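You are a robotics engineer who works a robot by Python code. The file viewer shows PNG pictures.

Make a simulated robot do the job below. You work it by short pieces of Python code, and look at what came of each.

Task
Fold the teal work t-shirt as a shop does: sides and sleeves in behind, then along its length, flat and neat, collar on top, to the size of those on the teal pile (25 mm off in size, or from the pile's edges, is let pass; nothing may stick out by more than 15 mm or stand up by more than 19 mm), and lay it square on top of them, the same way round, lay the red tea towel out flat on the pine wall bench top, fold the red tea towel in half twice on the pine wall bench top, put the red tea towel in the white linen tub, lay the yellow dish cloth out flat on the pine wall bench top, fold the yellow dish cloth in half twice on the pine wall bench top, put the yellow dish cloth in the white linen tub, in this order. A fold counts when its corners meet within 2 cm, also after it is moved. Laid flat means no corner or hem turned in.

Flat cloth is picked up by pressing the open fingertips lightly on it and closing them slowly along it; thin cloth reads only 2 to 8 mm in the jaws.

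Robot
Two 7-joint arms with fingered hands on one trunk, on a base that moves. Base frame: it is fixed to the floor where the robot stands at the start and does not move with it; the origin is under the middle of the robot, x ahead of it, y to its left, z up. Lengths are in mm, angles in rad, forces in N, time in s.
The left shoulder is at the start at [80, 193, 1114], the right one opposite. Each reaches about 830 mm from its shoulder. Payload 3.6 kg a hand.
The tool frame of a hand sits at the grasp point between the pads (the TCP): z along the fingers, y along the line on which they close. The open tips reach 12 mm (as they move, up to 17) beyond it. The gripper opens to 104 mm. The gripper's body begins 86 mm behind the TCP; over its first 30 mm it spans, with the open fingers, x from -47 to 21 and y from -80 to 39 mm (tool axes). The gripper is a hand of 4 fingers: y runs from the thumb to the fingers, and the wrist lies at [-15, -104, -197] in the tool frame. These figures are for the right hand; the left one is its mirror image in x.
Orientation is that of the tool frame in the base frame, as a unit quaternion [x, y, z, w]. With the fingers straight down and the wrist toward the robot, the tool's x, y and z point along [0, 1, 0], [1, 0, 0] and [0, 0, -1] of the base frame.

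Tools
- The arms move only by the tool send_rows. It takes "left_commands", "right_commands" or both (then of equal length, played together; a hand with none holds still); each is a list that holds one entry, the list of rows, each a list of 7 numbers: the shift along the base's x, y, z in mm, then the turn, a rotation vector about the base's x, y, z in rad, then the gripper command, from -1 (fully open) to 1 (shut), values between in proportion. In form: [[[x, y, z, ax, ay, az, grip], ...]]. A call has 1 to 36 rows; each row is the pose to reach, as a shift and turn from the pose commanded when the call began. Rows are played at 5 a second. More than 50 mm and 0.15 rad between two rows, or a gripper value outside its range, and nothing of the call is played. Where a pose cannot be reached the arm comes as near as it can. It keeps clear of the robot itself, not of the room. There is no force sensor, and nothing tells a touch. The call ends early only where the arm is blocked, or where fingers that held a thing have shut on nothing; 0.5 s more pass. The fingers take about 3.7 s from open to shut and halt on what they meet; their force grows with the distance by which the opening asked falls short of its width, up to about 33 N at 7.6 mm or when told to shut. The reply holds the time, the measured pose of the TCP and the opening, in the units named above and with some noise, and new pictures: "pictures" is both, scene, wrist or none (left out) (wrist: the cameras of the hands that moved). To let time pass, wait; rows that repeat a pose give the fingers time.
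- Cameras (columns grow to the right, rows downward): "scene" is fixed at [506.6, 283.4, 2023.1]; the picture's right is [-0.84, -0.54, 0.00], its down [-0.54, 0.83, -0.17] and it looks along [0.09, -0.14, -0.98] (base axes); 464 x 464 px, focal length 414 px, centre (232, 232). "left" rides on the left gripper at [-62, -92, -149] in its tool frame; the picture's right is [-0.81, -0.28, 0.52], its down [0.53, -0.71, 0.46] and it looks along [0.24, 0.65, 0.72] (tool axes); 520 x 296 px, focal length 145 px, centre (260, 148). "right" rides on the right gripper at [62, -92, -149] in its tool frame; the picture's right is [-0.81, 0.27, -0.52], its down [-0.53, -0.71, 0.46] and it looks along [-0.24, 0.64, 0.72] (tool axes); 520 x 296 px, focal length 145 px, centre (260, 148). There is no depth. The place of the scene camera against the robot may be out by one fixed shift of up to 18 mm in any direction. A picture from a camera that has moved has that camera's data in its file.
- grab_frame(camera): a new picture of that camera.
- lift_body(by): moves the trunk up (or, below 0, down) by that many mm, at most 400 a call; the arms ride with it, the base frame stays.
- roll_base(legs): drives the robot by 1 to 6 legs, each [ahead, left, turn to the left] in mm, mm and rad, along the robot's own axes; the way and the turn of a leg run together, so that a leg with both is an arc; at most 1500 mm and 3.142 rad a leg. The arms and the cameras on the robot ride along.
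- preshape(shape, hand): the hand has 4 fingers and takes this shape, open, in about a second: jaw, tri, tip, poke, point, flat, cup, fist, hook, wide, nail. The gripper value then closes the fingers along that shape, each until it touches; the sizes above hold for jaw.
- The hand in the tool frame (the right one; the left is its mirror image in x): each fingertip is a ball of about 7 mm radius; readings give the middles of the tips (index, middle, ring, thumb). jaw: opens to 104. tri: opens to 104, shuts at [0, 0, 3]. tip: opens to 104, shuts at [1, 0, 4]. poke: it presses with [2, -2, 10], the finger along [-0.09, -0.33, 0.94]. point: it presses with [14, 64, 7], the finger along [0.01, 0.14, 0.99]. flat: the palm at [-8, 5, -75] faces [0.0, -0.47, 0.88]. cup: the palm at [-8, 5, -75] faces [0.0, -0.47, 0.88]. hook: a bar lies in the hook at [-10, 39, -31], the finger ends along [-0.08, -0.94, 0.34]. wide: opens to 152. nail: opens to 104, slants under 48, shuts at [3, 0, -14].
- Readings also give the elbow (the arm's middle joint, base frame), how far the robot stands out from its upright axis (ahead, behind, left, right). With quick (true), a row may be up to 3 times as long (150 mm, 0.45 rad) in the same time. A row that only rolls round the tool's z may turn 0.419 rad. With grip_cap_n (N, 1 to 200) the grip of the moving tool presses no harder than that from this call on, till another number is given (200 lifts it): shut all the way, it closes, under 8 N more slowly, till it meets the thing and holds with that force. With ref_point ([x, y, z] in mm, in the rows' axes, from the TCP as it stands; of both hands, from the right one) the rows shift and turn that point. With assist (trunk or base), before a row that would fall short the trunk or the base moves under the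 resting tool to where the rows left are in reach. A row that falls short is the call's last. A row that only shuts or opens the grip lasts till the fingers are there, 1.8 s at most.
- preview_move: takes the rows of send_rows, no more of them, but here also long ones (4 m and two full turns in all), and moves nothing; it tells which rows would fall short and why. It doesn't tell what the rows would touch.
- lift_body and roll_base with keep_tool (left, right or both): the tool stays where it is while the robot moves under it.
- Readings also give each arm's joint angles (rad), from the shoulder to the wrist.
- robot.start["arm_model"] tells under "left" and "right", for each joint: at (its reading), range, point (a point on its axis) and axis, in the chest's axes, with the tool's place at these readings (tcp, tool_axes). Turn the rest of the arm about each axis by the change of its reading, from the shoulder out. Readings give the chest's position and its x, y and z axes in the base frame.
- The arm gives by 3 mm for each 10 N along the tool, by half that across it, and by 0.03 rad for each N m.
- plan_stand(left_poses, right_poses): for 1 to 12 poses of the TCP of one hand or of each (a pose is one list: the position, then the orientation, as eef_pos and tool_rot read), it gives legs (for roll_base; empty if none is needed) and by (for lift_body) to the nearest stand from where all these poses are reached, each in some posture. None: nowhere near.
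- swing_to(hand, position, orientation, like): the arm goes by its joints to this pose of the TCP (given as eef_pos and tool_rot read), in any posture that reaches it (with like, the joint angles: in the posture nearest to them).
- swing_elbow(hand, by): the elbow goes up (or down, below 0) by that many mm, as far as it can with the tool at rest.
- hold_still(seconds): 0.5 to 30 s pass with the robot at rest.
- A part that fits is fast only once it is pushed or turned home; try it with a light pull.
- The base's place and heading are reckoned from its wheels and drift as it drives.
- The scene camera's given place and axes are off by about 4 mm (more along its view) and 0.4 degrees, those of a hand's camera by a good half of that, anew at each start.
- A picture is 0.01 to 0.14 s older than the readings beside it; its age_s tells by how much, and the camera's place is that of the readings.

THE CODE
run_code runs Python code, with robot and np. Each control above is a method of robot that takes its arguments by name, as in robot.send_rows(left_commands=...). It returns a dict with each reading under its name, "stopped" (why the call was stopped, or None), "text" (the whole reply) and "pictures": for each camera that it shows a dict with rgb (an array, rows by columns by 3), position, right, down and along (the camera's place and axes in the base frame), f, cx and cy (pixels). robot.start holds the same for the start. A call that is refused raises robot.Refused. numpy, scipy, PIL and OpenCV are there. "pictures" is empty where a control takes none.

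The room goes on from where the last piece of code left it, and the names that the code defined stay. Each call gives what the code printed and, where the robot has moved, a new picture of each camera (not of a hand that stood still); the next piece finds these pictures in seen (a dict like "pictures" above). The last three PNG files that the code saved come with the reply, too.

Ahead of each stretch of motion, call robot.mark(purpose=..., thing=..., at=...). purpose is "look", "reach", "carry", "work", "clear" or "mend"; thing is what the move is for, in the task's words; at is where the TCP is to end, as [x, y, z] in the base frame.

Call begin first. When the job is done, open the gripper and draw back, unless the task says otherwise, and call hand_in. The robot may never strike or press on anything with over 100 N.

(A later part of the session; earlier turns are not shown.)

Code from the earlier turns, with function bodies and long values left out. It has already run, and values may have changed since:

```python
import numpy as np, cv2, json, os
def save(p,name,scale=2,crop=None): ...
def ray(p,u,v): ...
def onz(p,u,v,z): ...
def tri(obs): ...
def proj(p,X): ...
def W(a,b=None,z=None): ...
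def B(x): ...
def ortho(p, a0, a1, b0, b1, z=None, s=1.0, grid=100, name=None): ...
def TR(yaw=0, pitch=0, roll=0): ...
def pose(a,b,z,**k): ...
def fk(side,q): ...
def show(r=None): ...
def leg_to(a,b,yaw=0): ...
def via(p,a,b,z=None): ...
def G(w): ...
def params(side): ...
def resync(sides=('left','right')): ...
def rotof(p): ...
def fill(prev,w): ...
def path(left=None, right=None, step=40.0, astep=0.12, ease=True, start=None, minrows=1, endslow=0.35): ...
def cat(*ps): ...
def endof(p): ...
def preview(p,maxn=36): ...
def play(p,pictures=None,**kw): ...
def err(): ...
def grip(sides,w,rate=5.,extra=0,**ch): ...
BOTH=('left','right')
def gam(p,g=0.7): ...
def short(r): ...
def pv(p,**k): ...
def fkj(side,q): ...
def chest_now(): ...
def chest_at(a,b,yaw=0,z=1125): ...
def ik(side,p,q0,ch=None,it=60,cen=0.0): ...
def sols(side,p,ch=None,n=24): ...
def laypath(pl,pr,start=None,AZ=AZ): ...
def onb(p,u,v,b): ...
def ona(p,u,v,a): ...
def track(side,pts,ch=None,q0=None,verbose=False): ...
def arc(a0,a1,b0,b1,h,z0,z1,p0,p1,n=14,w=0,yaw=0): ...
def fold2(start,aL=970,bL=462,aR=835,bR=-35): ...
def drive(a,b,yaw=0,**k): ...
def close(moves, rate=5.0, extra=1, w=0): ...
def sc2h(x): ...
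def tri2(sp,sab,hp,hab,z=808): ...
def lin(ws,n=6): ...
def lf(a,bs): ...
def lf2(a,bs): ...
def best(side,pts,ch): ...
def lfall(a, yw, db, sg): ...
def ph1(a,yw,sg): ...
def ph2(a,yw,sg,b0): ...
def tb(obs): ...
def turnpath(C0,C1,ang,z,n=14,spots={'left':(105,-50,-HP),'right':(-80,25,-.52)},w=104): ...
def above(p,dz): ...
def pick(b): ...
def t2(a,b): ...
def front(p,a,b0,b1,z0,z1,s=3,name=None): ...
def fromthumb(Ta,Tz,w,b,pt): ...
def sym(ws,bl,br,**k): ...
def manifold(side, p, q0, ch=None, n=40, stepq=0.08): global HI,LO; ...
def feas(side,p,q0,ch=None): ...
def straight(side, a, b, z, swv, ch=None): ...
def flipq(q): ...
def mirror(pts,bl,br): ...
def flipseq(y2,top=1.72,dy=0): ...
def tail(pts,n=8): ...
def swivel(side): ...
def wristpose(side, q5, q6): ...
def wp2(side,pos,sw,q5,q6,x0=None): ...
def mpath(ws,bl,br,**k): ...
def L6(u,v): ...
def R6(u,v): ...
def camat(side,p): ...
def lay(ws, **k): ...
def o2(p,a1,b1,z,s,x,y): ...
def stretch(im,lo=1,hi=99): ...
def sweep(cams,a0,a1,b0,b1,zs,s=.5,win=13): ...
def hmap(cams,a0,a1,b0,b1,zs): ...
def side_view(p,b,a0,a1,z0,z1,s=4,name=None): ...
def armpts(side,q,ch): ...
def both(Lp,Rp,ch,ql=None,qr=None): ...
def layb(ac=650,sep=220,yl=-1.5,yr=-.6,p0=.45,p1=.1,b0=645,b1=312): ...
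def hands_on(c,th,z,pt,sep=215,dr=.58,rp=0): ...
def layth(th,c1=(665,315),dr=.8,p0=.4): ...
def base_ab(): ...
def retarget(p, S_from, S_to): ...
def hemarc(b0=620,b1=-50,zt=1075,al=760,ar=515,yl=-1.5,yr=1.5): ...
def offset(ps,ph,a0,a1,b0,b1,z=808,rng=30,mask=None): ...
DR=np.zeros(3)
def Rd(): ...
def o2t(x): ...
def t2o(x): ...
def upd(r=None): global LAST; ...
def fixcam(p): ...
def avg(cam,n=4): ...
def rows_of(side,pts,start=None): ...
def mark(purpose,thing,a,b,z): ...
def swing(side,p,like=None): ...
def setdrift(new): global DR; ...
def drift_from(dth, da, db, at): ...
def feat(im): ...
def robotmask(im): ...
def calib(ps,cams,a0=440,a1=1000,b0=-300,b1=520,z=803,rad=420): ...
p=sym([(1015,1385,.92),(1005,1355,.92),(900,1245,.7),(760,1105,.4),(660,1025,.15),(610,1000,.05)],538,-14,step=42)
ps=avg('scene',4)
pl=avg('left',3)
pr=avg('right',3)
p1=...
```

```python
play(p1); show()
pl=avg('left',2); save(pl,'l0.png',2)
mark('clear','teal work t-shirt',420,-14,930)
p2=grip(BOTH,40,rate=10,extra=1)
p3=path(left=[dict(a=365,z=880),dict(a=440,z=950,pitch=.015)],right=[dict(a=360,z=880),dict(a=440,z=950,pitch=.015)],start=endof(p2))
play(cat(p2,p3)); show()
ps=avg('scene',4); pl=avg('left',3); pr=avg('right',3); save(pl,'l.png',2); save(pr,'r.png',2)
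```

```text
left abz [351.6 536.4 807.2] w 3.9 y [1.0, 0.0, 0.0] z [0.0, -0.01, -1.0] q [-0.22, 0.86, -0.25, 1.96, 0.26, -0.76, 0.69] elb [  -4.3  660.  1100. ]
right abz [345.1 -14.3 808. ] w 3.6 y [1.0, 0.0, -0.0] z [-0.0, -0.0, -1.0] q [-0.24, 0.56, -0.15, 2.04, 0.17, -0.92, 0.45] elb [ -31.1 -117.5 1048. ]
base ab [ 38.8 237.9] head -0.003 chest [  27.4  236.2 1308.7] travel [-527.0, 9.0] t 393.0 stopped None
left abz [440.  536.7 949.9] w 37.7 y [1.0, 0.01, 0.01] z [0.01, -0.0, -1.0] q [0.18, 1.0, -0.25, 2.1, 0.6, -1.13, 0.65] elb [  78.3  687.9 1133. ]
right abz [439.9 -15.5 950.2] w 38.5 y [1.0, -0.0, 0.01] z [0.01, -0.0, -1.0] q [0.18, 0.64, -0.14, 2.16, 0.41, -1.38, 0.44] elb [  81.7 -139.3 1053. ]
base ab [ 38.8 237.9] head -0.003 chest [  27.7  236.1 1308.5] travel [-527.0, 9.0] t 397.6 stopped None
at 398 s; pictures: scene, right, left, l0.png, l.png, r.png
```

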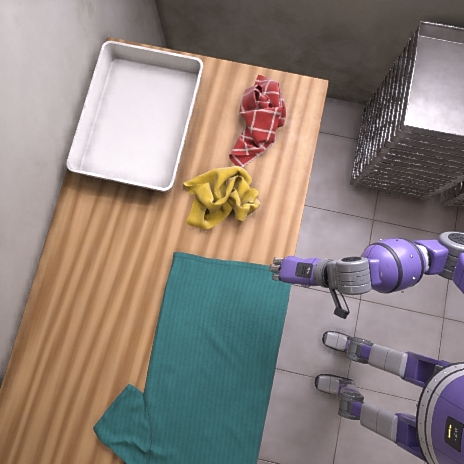

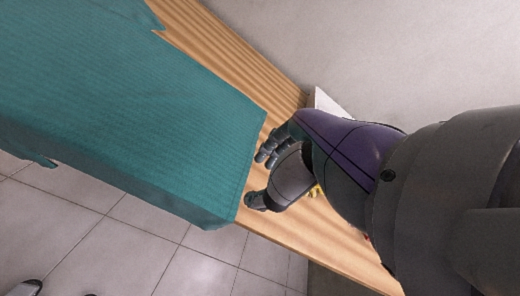

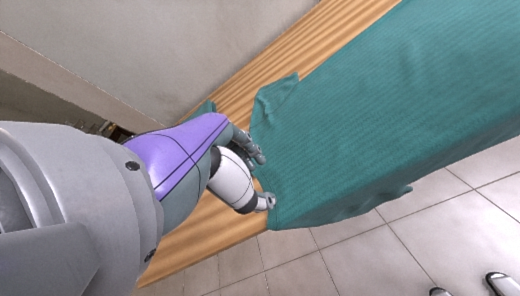

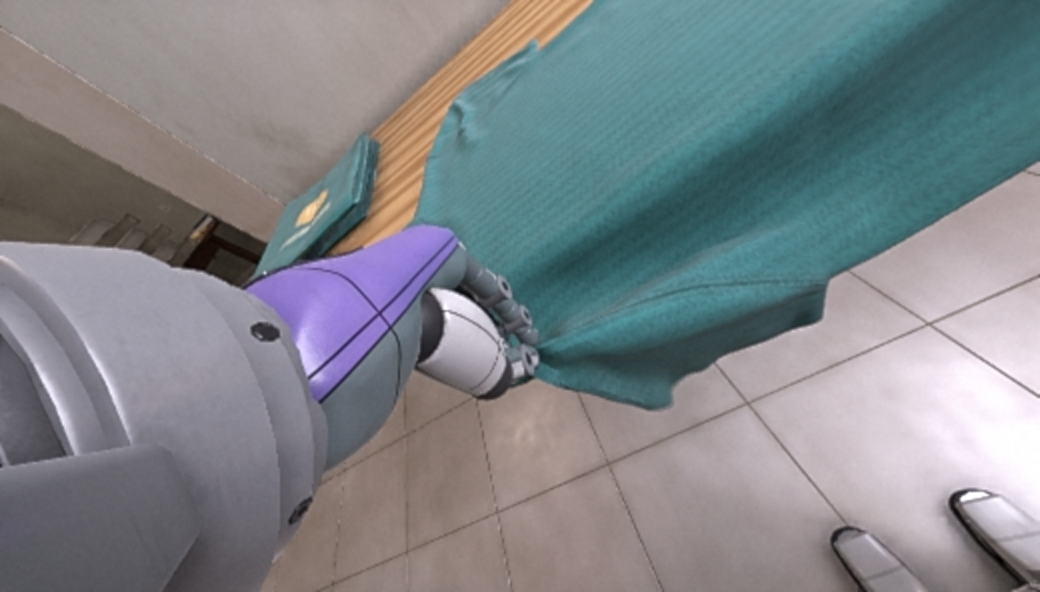

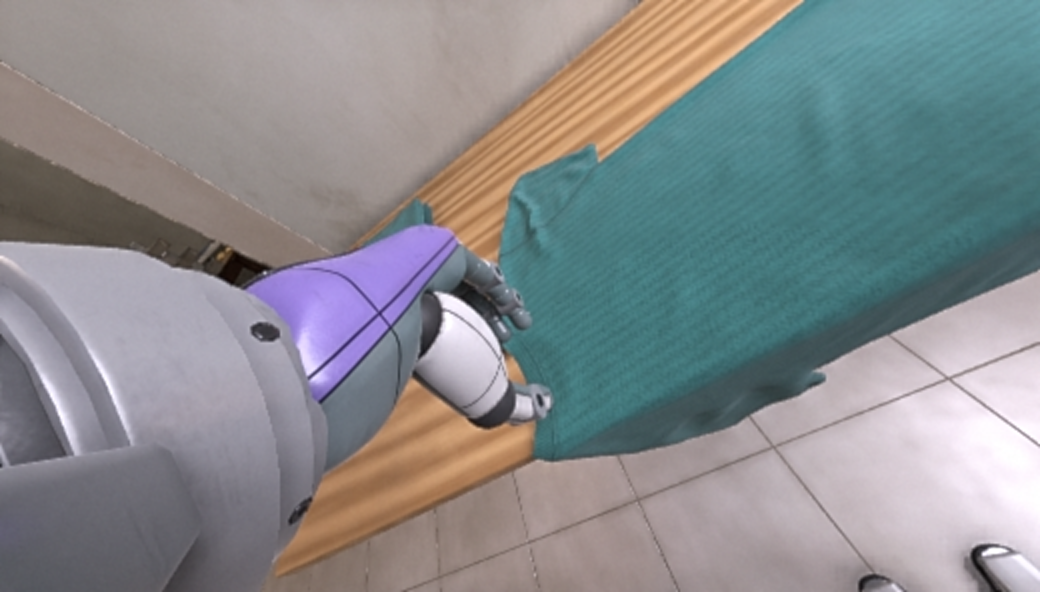

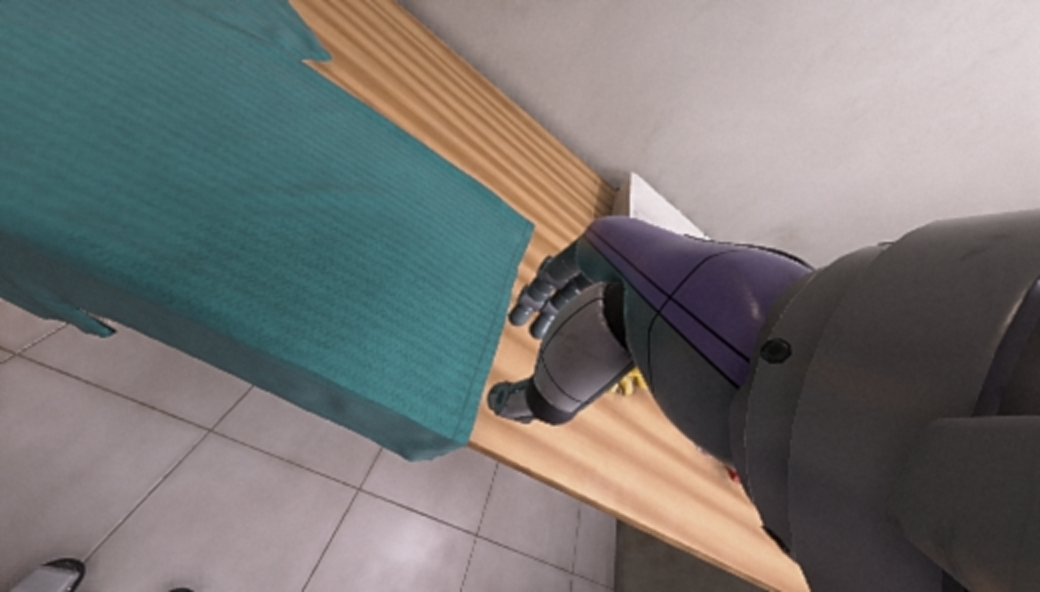

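```python
mark('reach','teal work t-shirt',835,470,890)
p=path(left=[dict(a=520,b=510,z=1010),dict(a=640,b=470,z=1040,w=28)],right=[dict(a=500,b=-10,z=1010),dict(a=555,b=-4,z=1040,w=28)])
print(pv(p)); play(p)
drive(235,236,0)
r=upd(robot.lift_body(by=-150)); resync(); show()
ps=avg('scene',4); pl=avg('left',4); pr=avg('right',4)
print(r['text'][-700:])
setdrift(calib(ps,[pl,pr])); print(DR*[1000,1,1]); show()
ortho(pl,440,940,300,720,803,2,20,'o2.png')
ortho(pr,560,860,-100,200,803,3,20,'o3.png')
```

```text
8 rows: every row is in reach
left abz [840.2 468.2 891.4] w 27.0 y [1.0, 0.0, 0.02] z [0.02, -0.0, -1.0] q [1.17, 0.52, -0.31, 1.76, 0.48, -1.56, 0.37] elb [498.6 574.  940. ]
right abz [754.4  -4.9 891.1] w 27.8 y [1.0, -0.0, 0.01] z [0.01, -0.0, -1.0] q [0.94, 0.58, -0.17, 2.11, 0.5, -1.7, 0.42] elb [ 442.1 -123.5  913. ]
base ab [234.9 235.4] head -0.0 chest [ 293.   235.3 1153.1] travel [-377.0, 159.0] t 403.9 stopped None
.0, 3.5]]
left_joint angles: [1.169, 0.517, -0.314, 1.756, 0.485, -1.56, 0.368]
left_elbow: [291.0, 710.0, 940.0]
right_eef_pos: [712.6, 238.0, 891.1]
right_tool_rot: [0.589, 0.808, 0.004, 0.004]
right_gripper_width: 27.8
right_shape: jaw
right_fingertips: [[6.5, 20.7, 3.7], [-10.6, 20.7, 4.0], [-27.8, 21.8, 0.1], [-0.2, -22.3, 2.5]]
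right_joint angles: [0.935, 0.578, -0.173, 2.107, 0.504, -1.705, 0.419]
right_elbow: [452.0, 29.0, 913.0]
trunk travel left (down, up): [-377.0, 159.0]
robot x, y, heading: [144.4, 306.7, 0.313]
stands out: [660.0, 270.0, 410.0, 430.0]
chest position: [199.7, 324.5, 1153.1]
chest axes: [[0.8246, 0.2653, -0.4997], [-0.3063, 0.9519, 0.0], [0.4756, 0.1531, 0.8662]]
drift [  0.   -4.3 -17.4] fit 0.685
[-36.1  -1.6 -14.9]
left abz [848.8 484.1 891.4] w 27.0 y [1.0, -0.01, 0.02] z [0.02, -0.0, -1.0] q [1.17, 0.52, -0.31, 1.76, 0.48, -1.56, 0.37] elb [508.4 593.8 940. ]
right abz [757.5  12.  891.1] w 27.8 y [1.0, -0.01, 0.01] z [0.01, -0.0, -1.0] q [0.94, 0.58, -0.17, 2.11, 0.5, -1.7, 0.42] elb [ 443.9 -103.   913. ]
base ab [240.9 258.2] head -0.011 chest [ 299.   257.5 1153.1] travel [-377.0, 159.0] t 403.9 stopped None
at 404 s; pictures: scene, right, left, o2.png, o3.png
```

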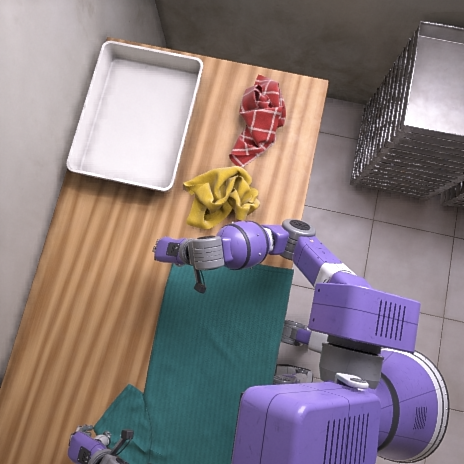

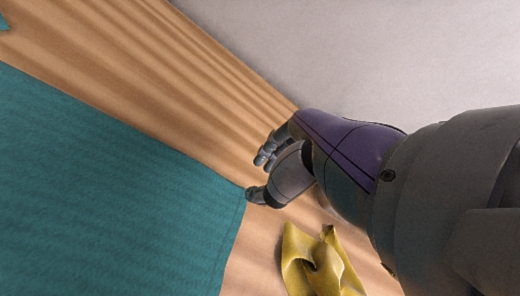

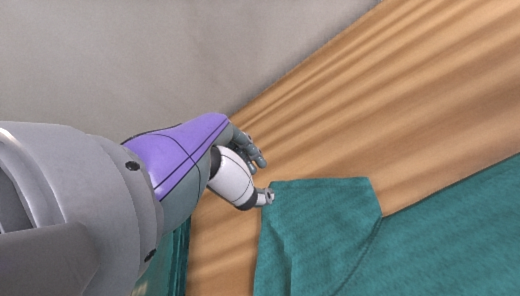

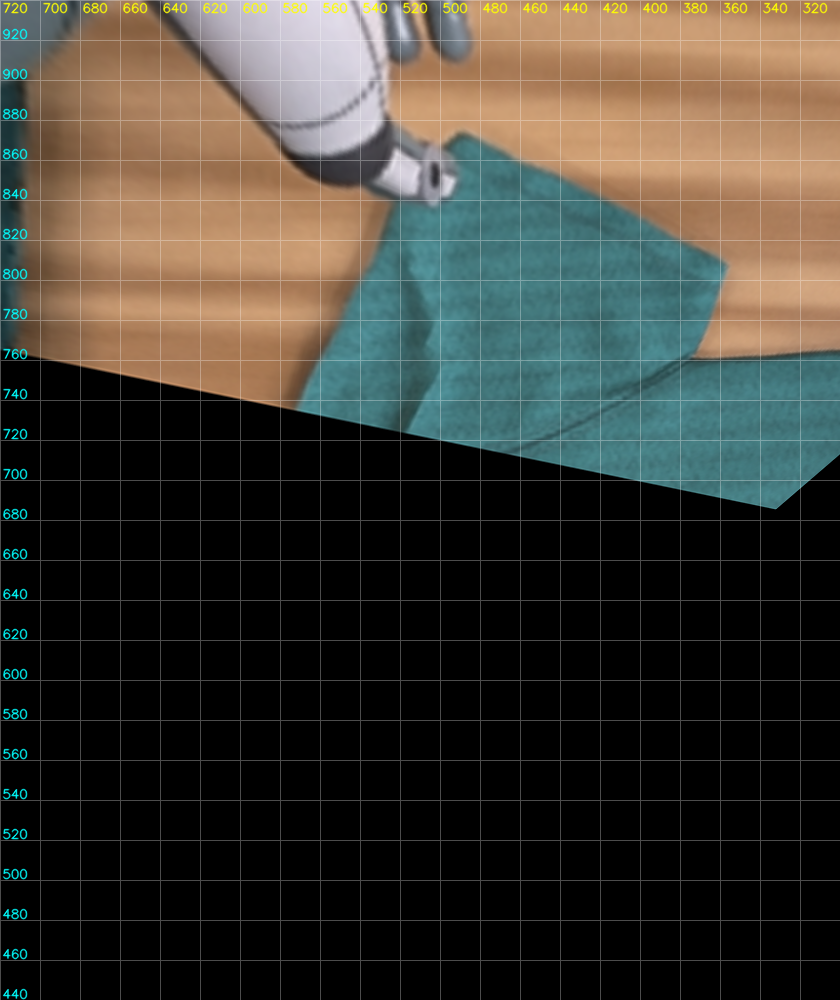

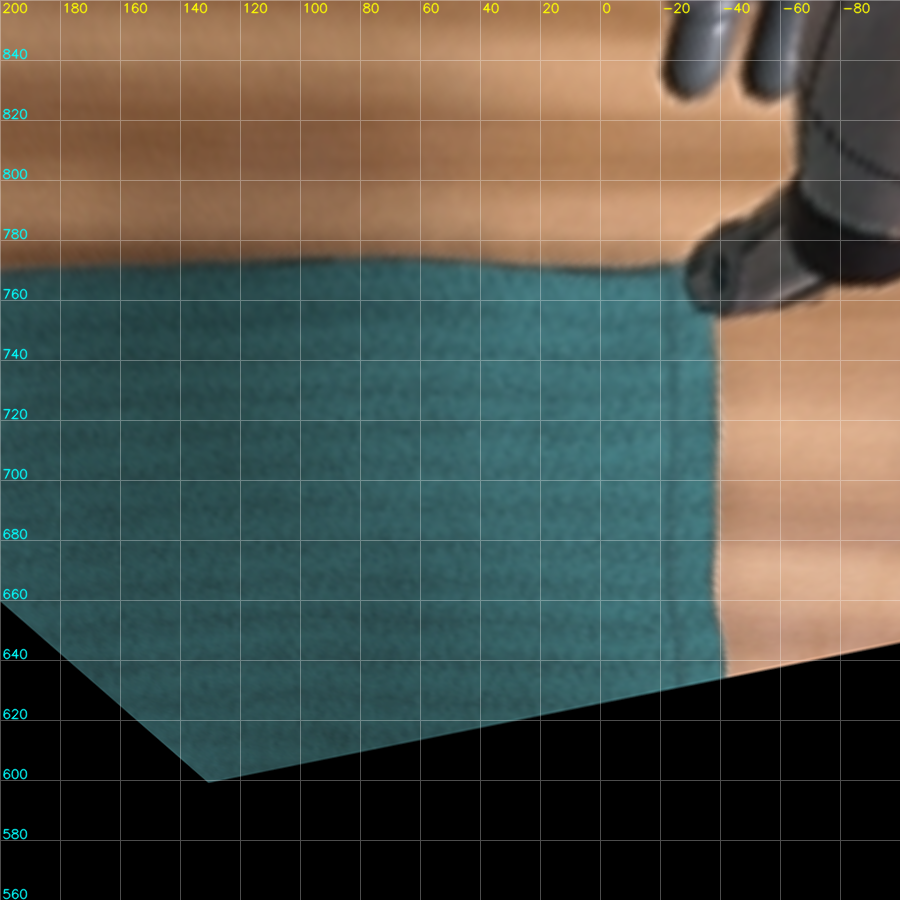

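```python
mark('reach','teal work t-shirt',832,462,811)
p1=path(left=[dict(a=832,b=462,z=838,yaw=0,pitch=.015,w=28),dict(z=810.8)],right=[dict(a=746,b=-12,z=838,yaw=0,pitch=.015,w=26),dict(z=810.8)],step=25)
play(p1)
p2=close({'left':dict(a=820),'right':dict(a=735)},rate=5,extra=1)
play(p2,grip_cap_n=18); show()
mark('work','teal work t-shirt',930,-35,865)
p3=path(left=[dict(a=835,z=850),dict(a=900,b=452,z=880,pitch=.1)],right=[dict(a=745,z=840),dict(a=805,b=-24,z=862,pitch=.1)],step=25)
play(p3); show()
pl=avg('left',3); pr=avg('right',3); save(pl,'l.png',2); save(pr,'r.png',2)
```

```text
left abz [820.6 461.5 813. ] w 7.5 y [1.0, -0.0, 0.02] z [0.02, -0.01, -1.0] q [0.97, 0.49, -0.35, 1.81, 0.37, -1.42, 0.44] elb [466.  586.9 903. ]
right abz [735.9 -12.7 812.3] w 7.8 y [1.0, -0.01, 0.03] z [0.03, 0.0, -1.0] q [0.66, 0.61, -0.1, 2.08, 0.46, -1.43, 0.36] elb [ 374.3 -112.3  892. ]
base ab [240.7 258.2] head -0.011 chest [ 298.2  257.4 1153.2] travel [-377.0, 159.0] t 407.5 stopped None
left abz [899.7 451.5 878.8] w 4.2 y [1.0, -0.0, 0.1] z [0.1, -0.01, -1.0] q [1.24, 0.4, -0.38, 1.57, 0.37, -1.4, 0.37] elb [531.7 559.6 941. ]
right abz [804.6 -24.2 861. ] w 3.9 y [0.99, 0.0, 0.1] z [0.1, 0.0, -0.99] q [0.9, 0.59, -0.14, 1.91, 0.5, -1.42, 0.29] elb [ 434.7 -108.4  911. ]
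base ab [240.8 258.3] head -0.011 chest [ 298.9  257.5 1153.2] travel [-377.0, 159.0] t 409.5 stopped None
at 410 s; pictures: scene, right, left, l.png, r.png
```

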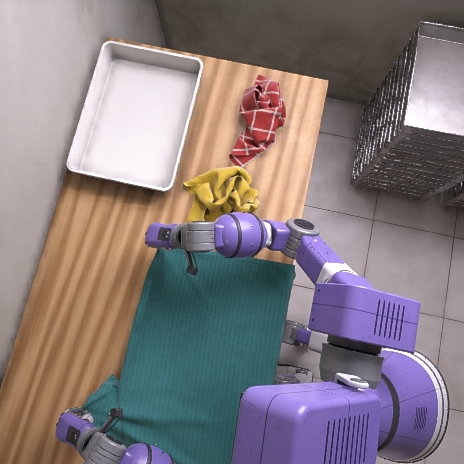

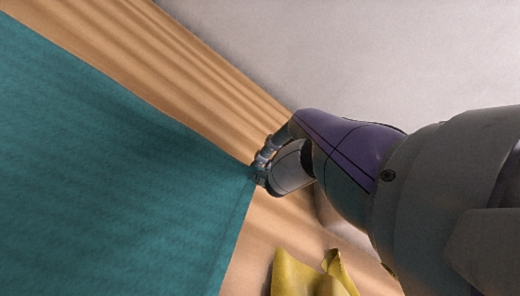

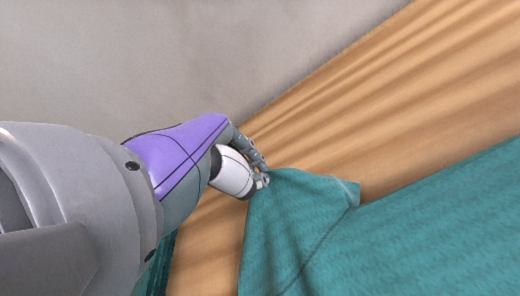

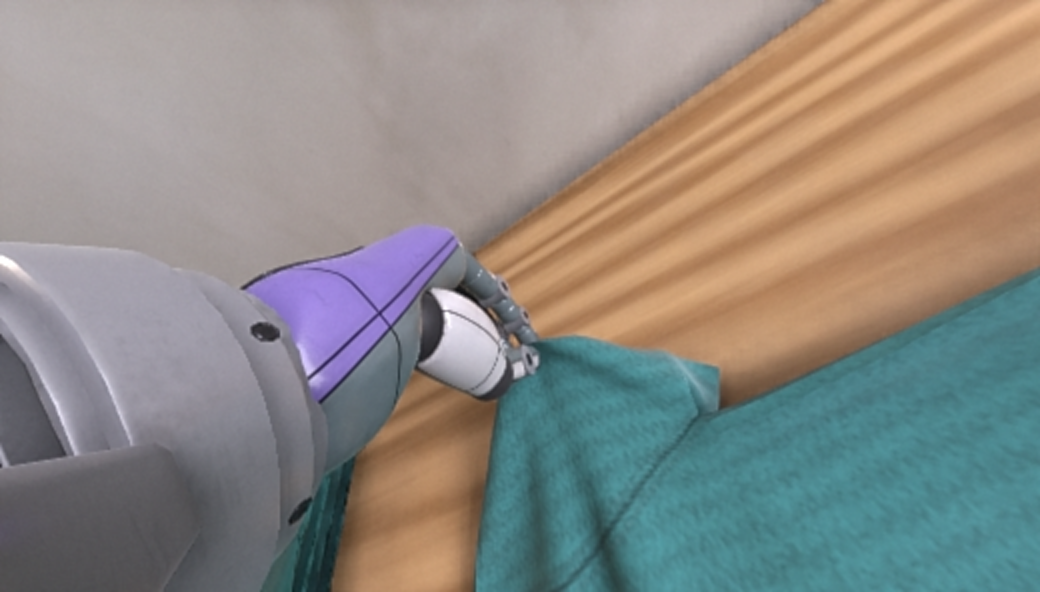

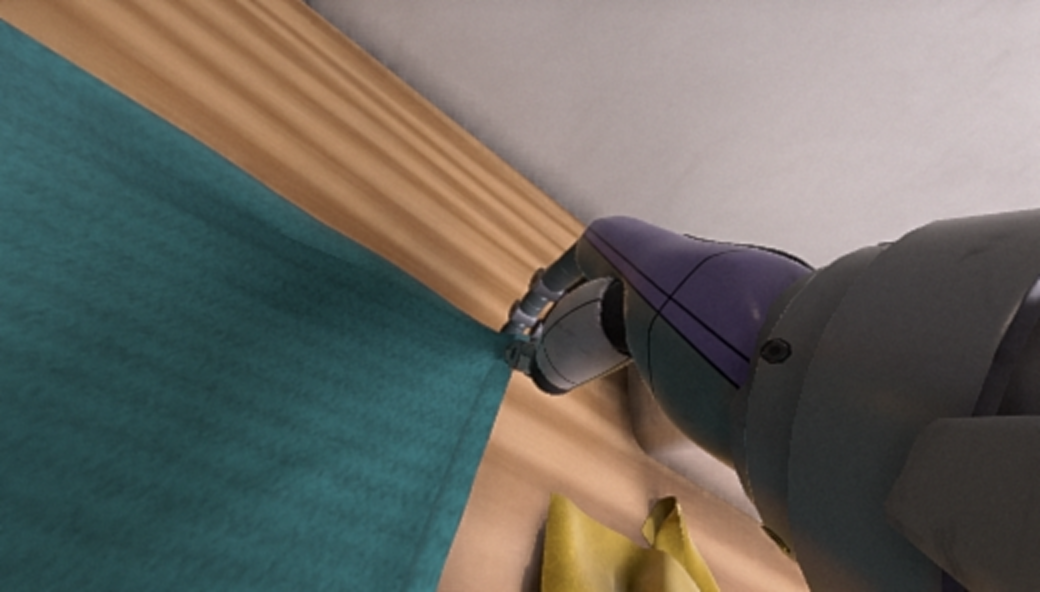

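```python
p=path(left=[dict(a=1000,b=440,z=878,pitch=.35),dict(a=1075,b=432,z=868,pitch=.55),dict(a=1087,z=842,pitch=.6)],
       right=[dict(a=905,b=-35,z=860,pitch=.2),dict(a=981,b=-42,z=852,pitch=.3),dict(a=988,z=832,pitch=.3)],step=28)
print(pv(p))
```

```text
10 rows: every row is in reach
at 410 s; pictures: scene
```

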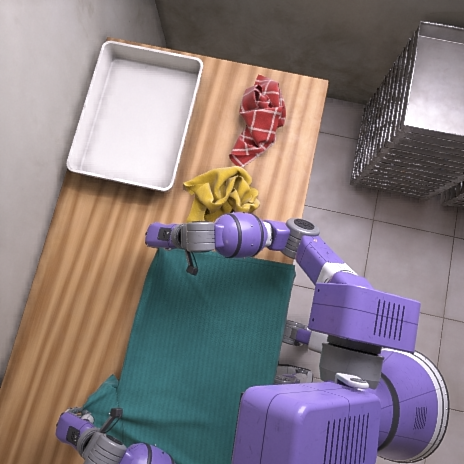

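```python
mark('work','teal work t-shirt',988,-42,832)
play(p); show()
ps=avg('scene',6); pl=avg('left',3); pr=avg('right',3); save(pl,'l.png',2); save(pr,'r.png',2)
ortho(ps,380,1160,-200,660,803,1.3,50,'o.png')
```

```text
left abz [1085.3  431.6  841.8] w 2.1 y [0.83, -0.0, 0.56] z [0.56, -0.01, -0.83] q [1.7, 0.03, -0.39, 0.13, 0.03, -0.06, 0.36] elb [ 617.7  445.2 1049. ]
right abz [987.6 -42.3 830.4] w 3.9 y [0.96, -0.01, 0.3] z [0.3, -0.0, -0.96] q [1.32, 0.37, -0.27, 1.02, 0.44, -0.82, 0.01] elb [541.4 -45.1 958. ]
base ab [240.7 258.2] head -0.011 chest [ 298.9  257.4 1153.1] travel [-377.0, 159.0] t 412.8 stopped None
at 413 s; pictures: scene, right, left, l.png, r.png, o.png
```

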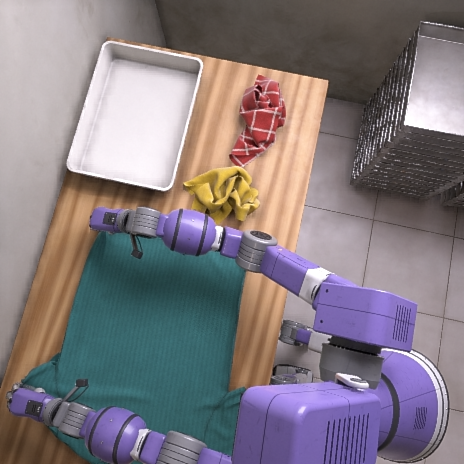

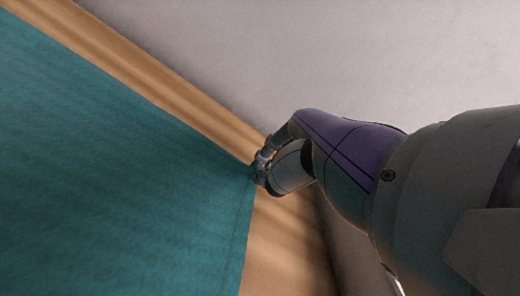

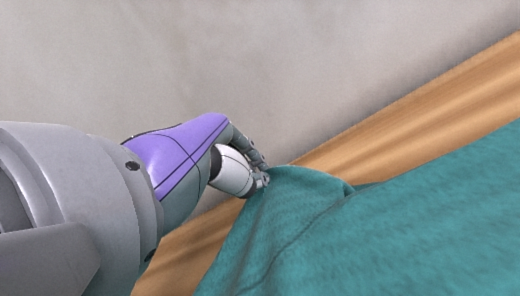

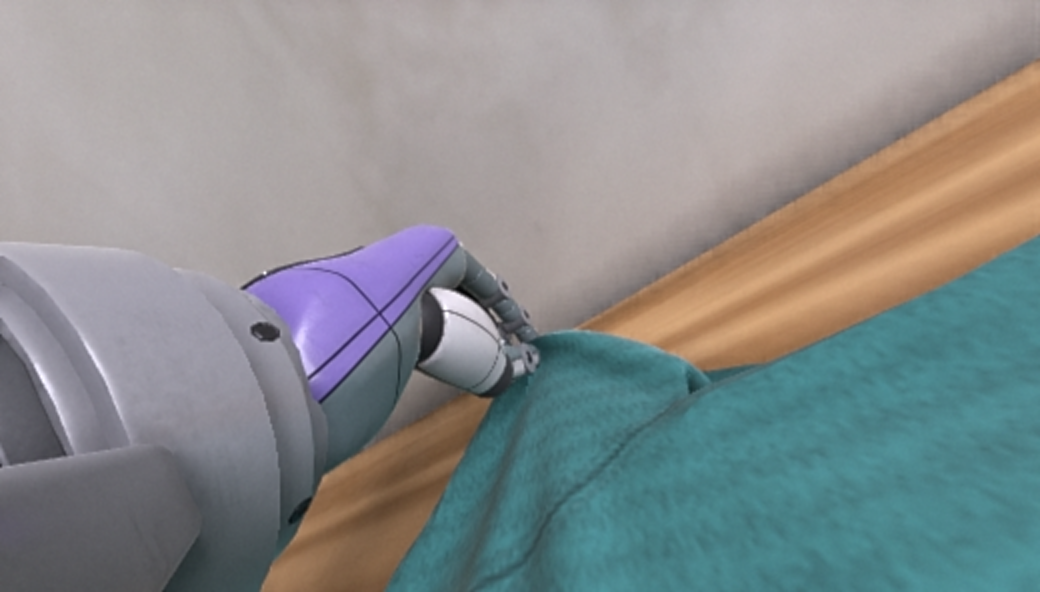

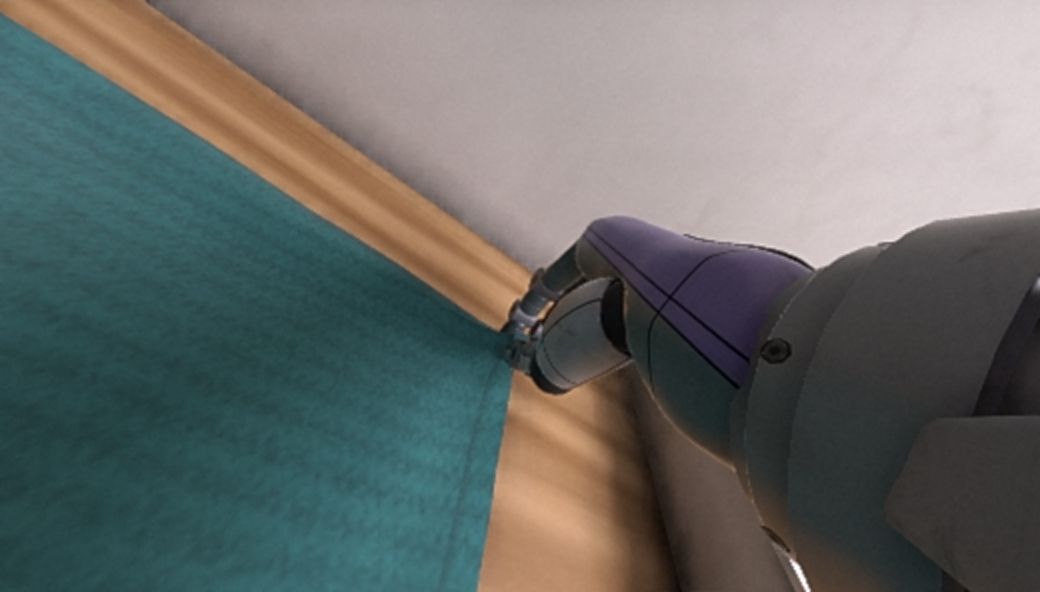

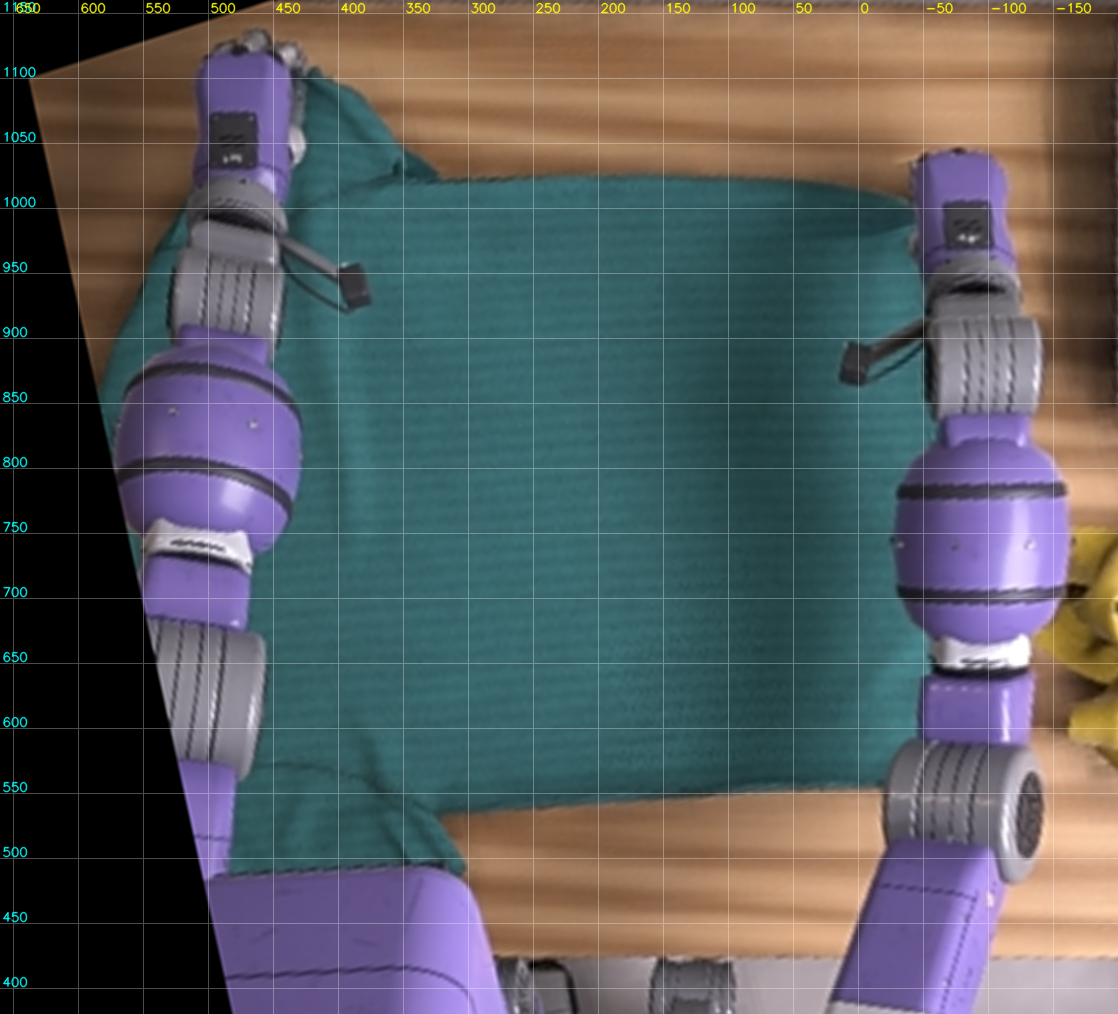

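```python
ortho(ps,480,640,-40,420,803,2.4,20,'o.png')
def edge_a(ps,b,a0,a1,z=803,hw=4):
    im=ortho(ps,a0,a1,b-hw,b+hw,z=z,s=2,grid=0).astype(float).mean(1); d=im[:,0]-im[:,1]  # red minus green: wood>0, teal<0
    aa=a1-(np.arange(len(d))+.5)/2; lo,hi=np.percentile(d,8),np.percentile(d,92); m=(lo+hi)/2
    i=np.where((d[:-1]-m)*(d[1:]-m)<0)[0]
    return [round(float(aa[k]-.5*(m-d[k])/(d[k+1]-d[k])),1) for k in i]
for b in (310,280,240,200,160,120,80,40,0): print(b,edge_a(ps,b,490,600),edge_a(ps,b,970,1070,z=812))
ortho(pr,700,1060,-100,360,805,2.2,20,'o2.png')
```

```text
310 [535.1, 507.8] [1018.4]
280 [536.4] [1018.7]
240 [539.7] [1020.9]
200 [542.1] [1021.7]
160 [545.1] [1022.3]
120 [548.1] [1020.3]
80 [550.4] [1019.3]
40 [552.6] [1017.6]
0 [553.7] [1012.3]
at 413 s; pictures: o.png, o2.png
```

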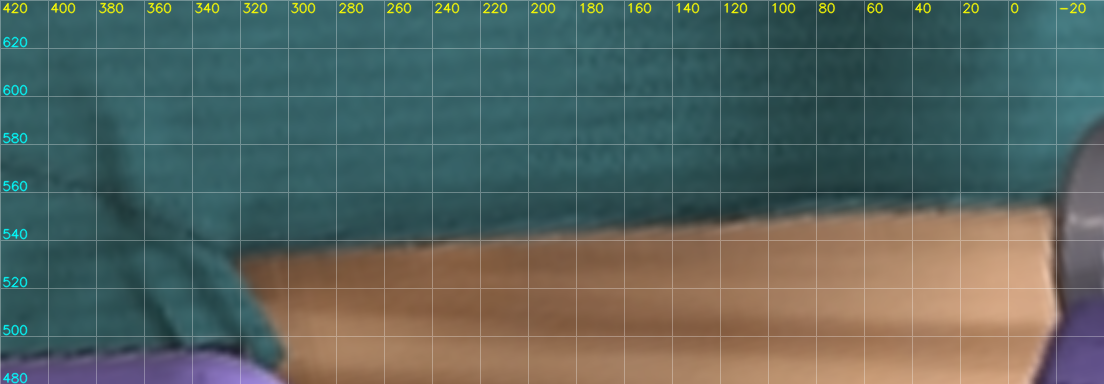

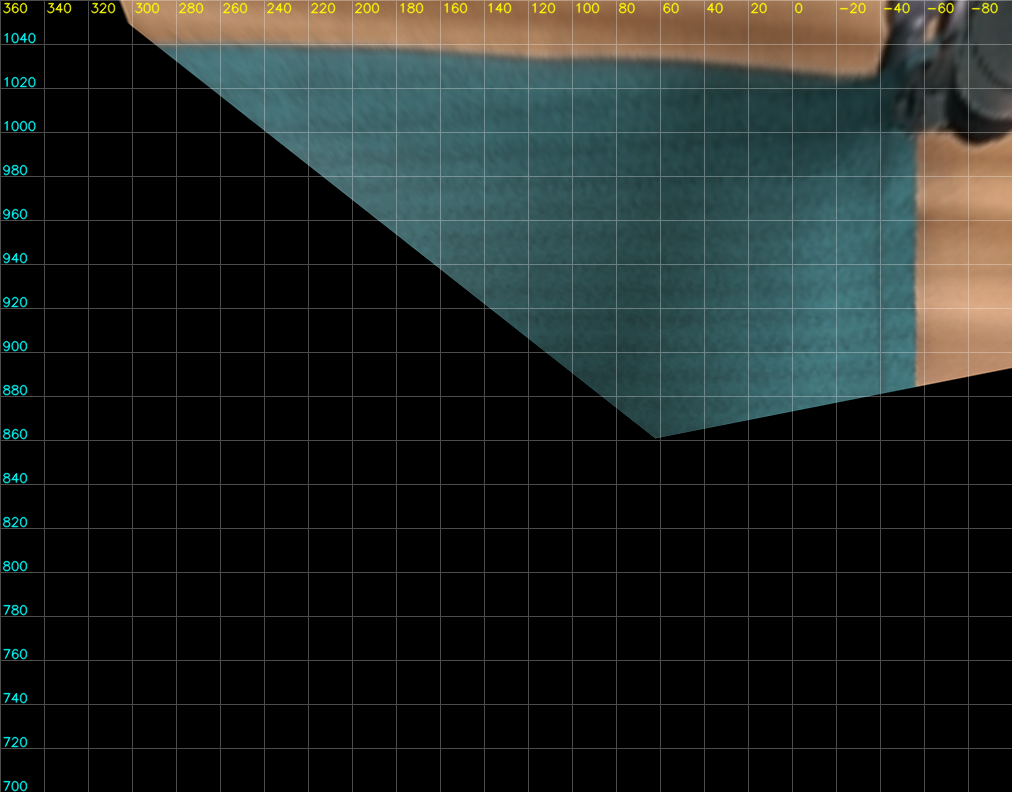

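```python
mark('work','teal work t-shirt',842,-42,828)
Lw=[(1040,905,.45),(975,945,.3),(905,950,.15),(830,918,.015),(775,868,-.05),(747,832,-.1)]
Rw=[(968,856,.22),(938,872,.15),(908,874,.08),(876,862,.015),(853,843,-.05),(842,828,-.1)]
p=path(left=[(a,432,z,0,pt) for a,z,pt in Lw],right=[(a,-42,z,0,pt) for a,z,pt in Rw],step=30)
print(pv(p)); play(p); show()
ps=avg('scene',6); pl=avg('left',3); pr=avg('right',3); save(pl,'l.png',2); save(pr,'r.png',2)
ortho(ps,380,1060,-150,660,805,1.4,50,'o.png')
for b in (360,310,280,240,200,160,120,80,40,0): print(b,edge_a(ps,b,490,600),edge_a(ps,b,870,980,z=807))
```

```text
16 rows: every row is in reach
left abz [744.5 432.  831.8] w 2.1 y [0.99, -0.0, -0.11] z [-0.11, -0.0, -0.99] q [0.91, 0.48, -0.35, 2.06, 0.39, -1.73, 0.53] elb [452.1 583.2 893. ]
right abz [841.7 -42.2 826.6] w 3.6 y [1.0, -0.0, -0.1] z [-0.1, 0.0, -1.0] q [1.12, 0.53, -0.23, 1.53, 0.54, -1.46, 0.17] elb [487.3 -90.2 934. ]
base ab [240.9 258.2] head -0.011 chest [ 298.9  257.4 1153.6] travel [-377.0, 159.0] t 416.7 stopped None
360 [560.0, 532.1, 529.1] [900.1]
310 [535.0, 507.8] [903.4]
280 [536.4] [904.3]
240 [539.6] [905.2]
200 [542.1] [906.7]
160 [545.3] [908.4]
120 [547.6] [909.9]
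80 [550.9] [911.4]
40 [552.7] [912.0]
0 [553.7] [912.0]
at 417 s; pictures: scene, right, left, l.png, r.png, o.png
```

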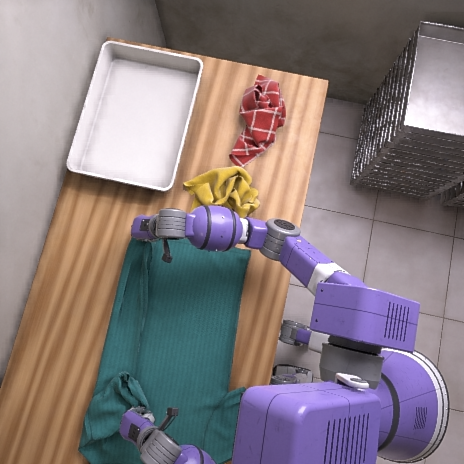

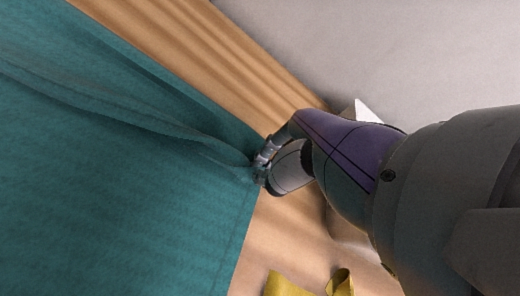

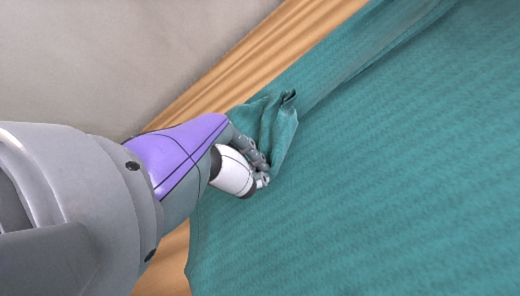

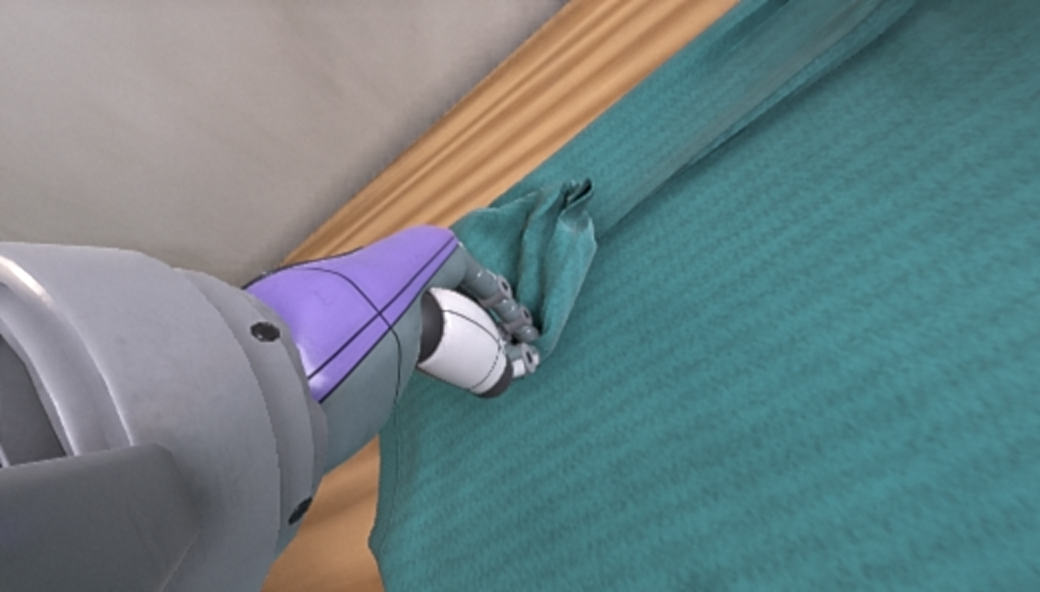

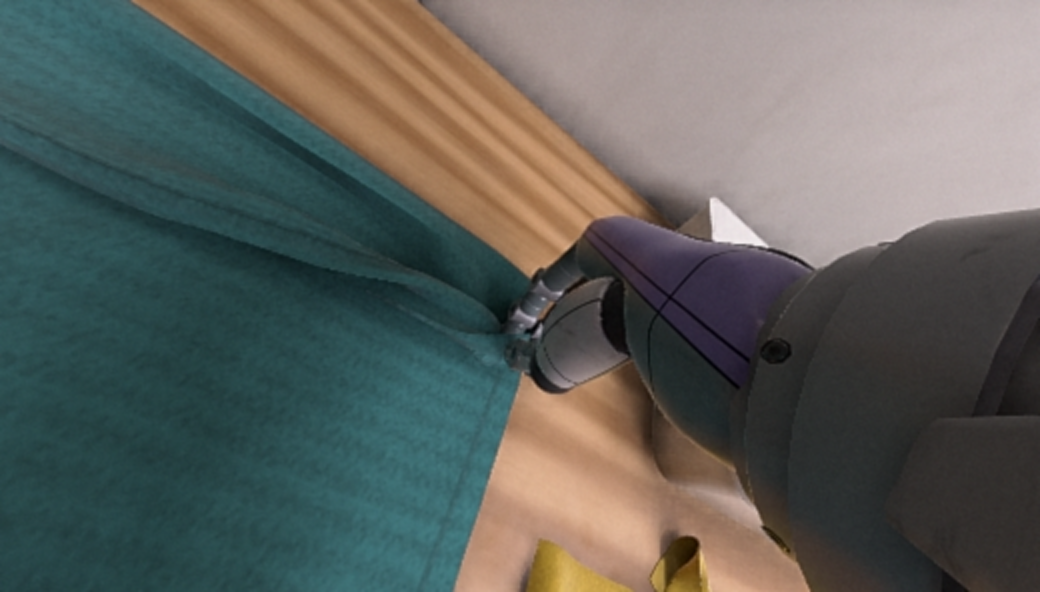

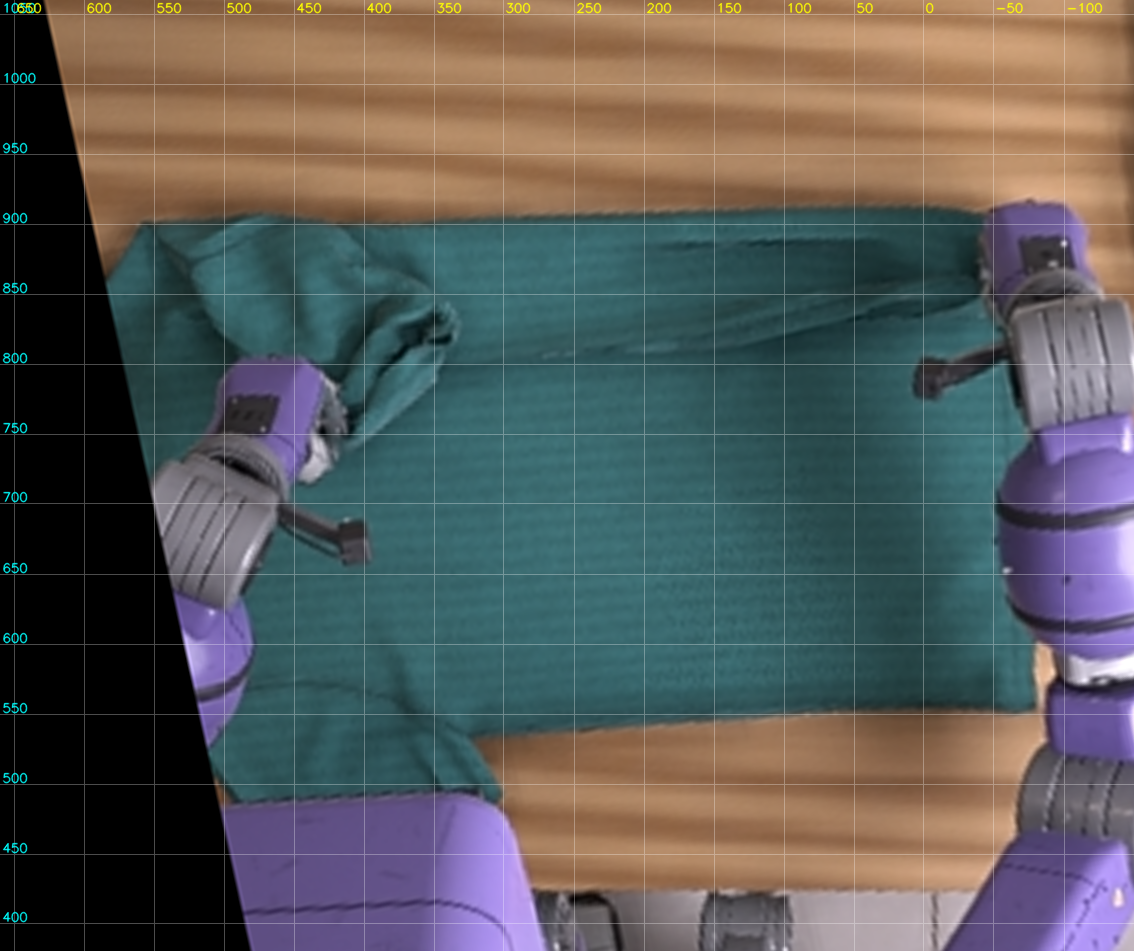

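```python
mark('work','teal work t-shirt',836,-42,822)
p1=path(left=[(718,432,824,0,-.05)],right=[(836,-42,821,0,-.05)],step=15)
play(p1)
mark('clear','teal work t-shirt',760,-60,930)
p2=close({'left':dict(a=706),'right':dict(a=824)},rate=8,extra=1,w=30)
p3=path(left=[dict(a=700,z=860),dict(a=740,b=470,z=905,pitch=.015)],right=[dict(a=815,z=860),dict(a=740,b=-130,z=930,pitch=.015)],start=endof(p2),step=35)
play(cat(p2,p3)); show()
ps=avg('scene',6); pl=avg('left',4); save(pl,'l.png',2)
ortho(ps,380,1060,-150,660,805,1.4,50,'o.png')
ortho(pl,660,940,290,600,812,3,20,'o2.png')
```

```text
left abz [738.  469.5 904.9] w 28.1 y [1.0, -0.0, 0.01] z [0.01, -0.0, -1.0] q [0.93, 0.56, -0.2, 2.23, 0.49, -1.81, 0.5] elb [453.7 610.  910. ]
right abz [ 739.7 -130.2  928.8] w 29.9 y [1.0, 0.0, 0.02] z [0.02, 0.0, -1.0] q [0.83, 0.81, 0.2, 1.96, 0.83, -1.62, 0.14] elb [ 401.7 -165.8  949.9]
base ab [240.8 258.3] head -0.011 chest [ 299.   257.5 1153.6] travel [-377.0, 159.0] t 421.4 stopped None
at 421 s; pictures: scene, right, left, l.png, o.png, o2.png
```

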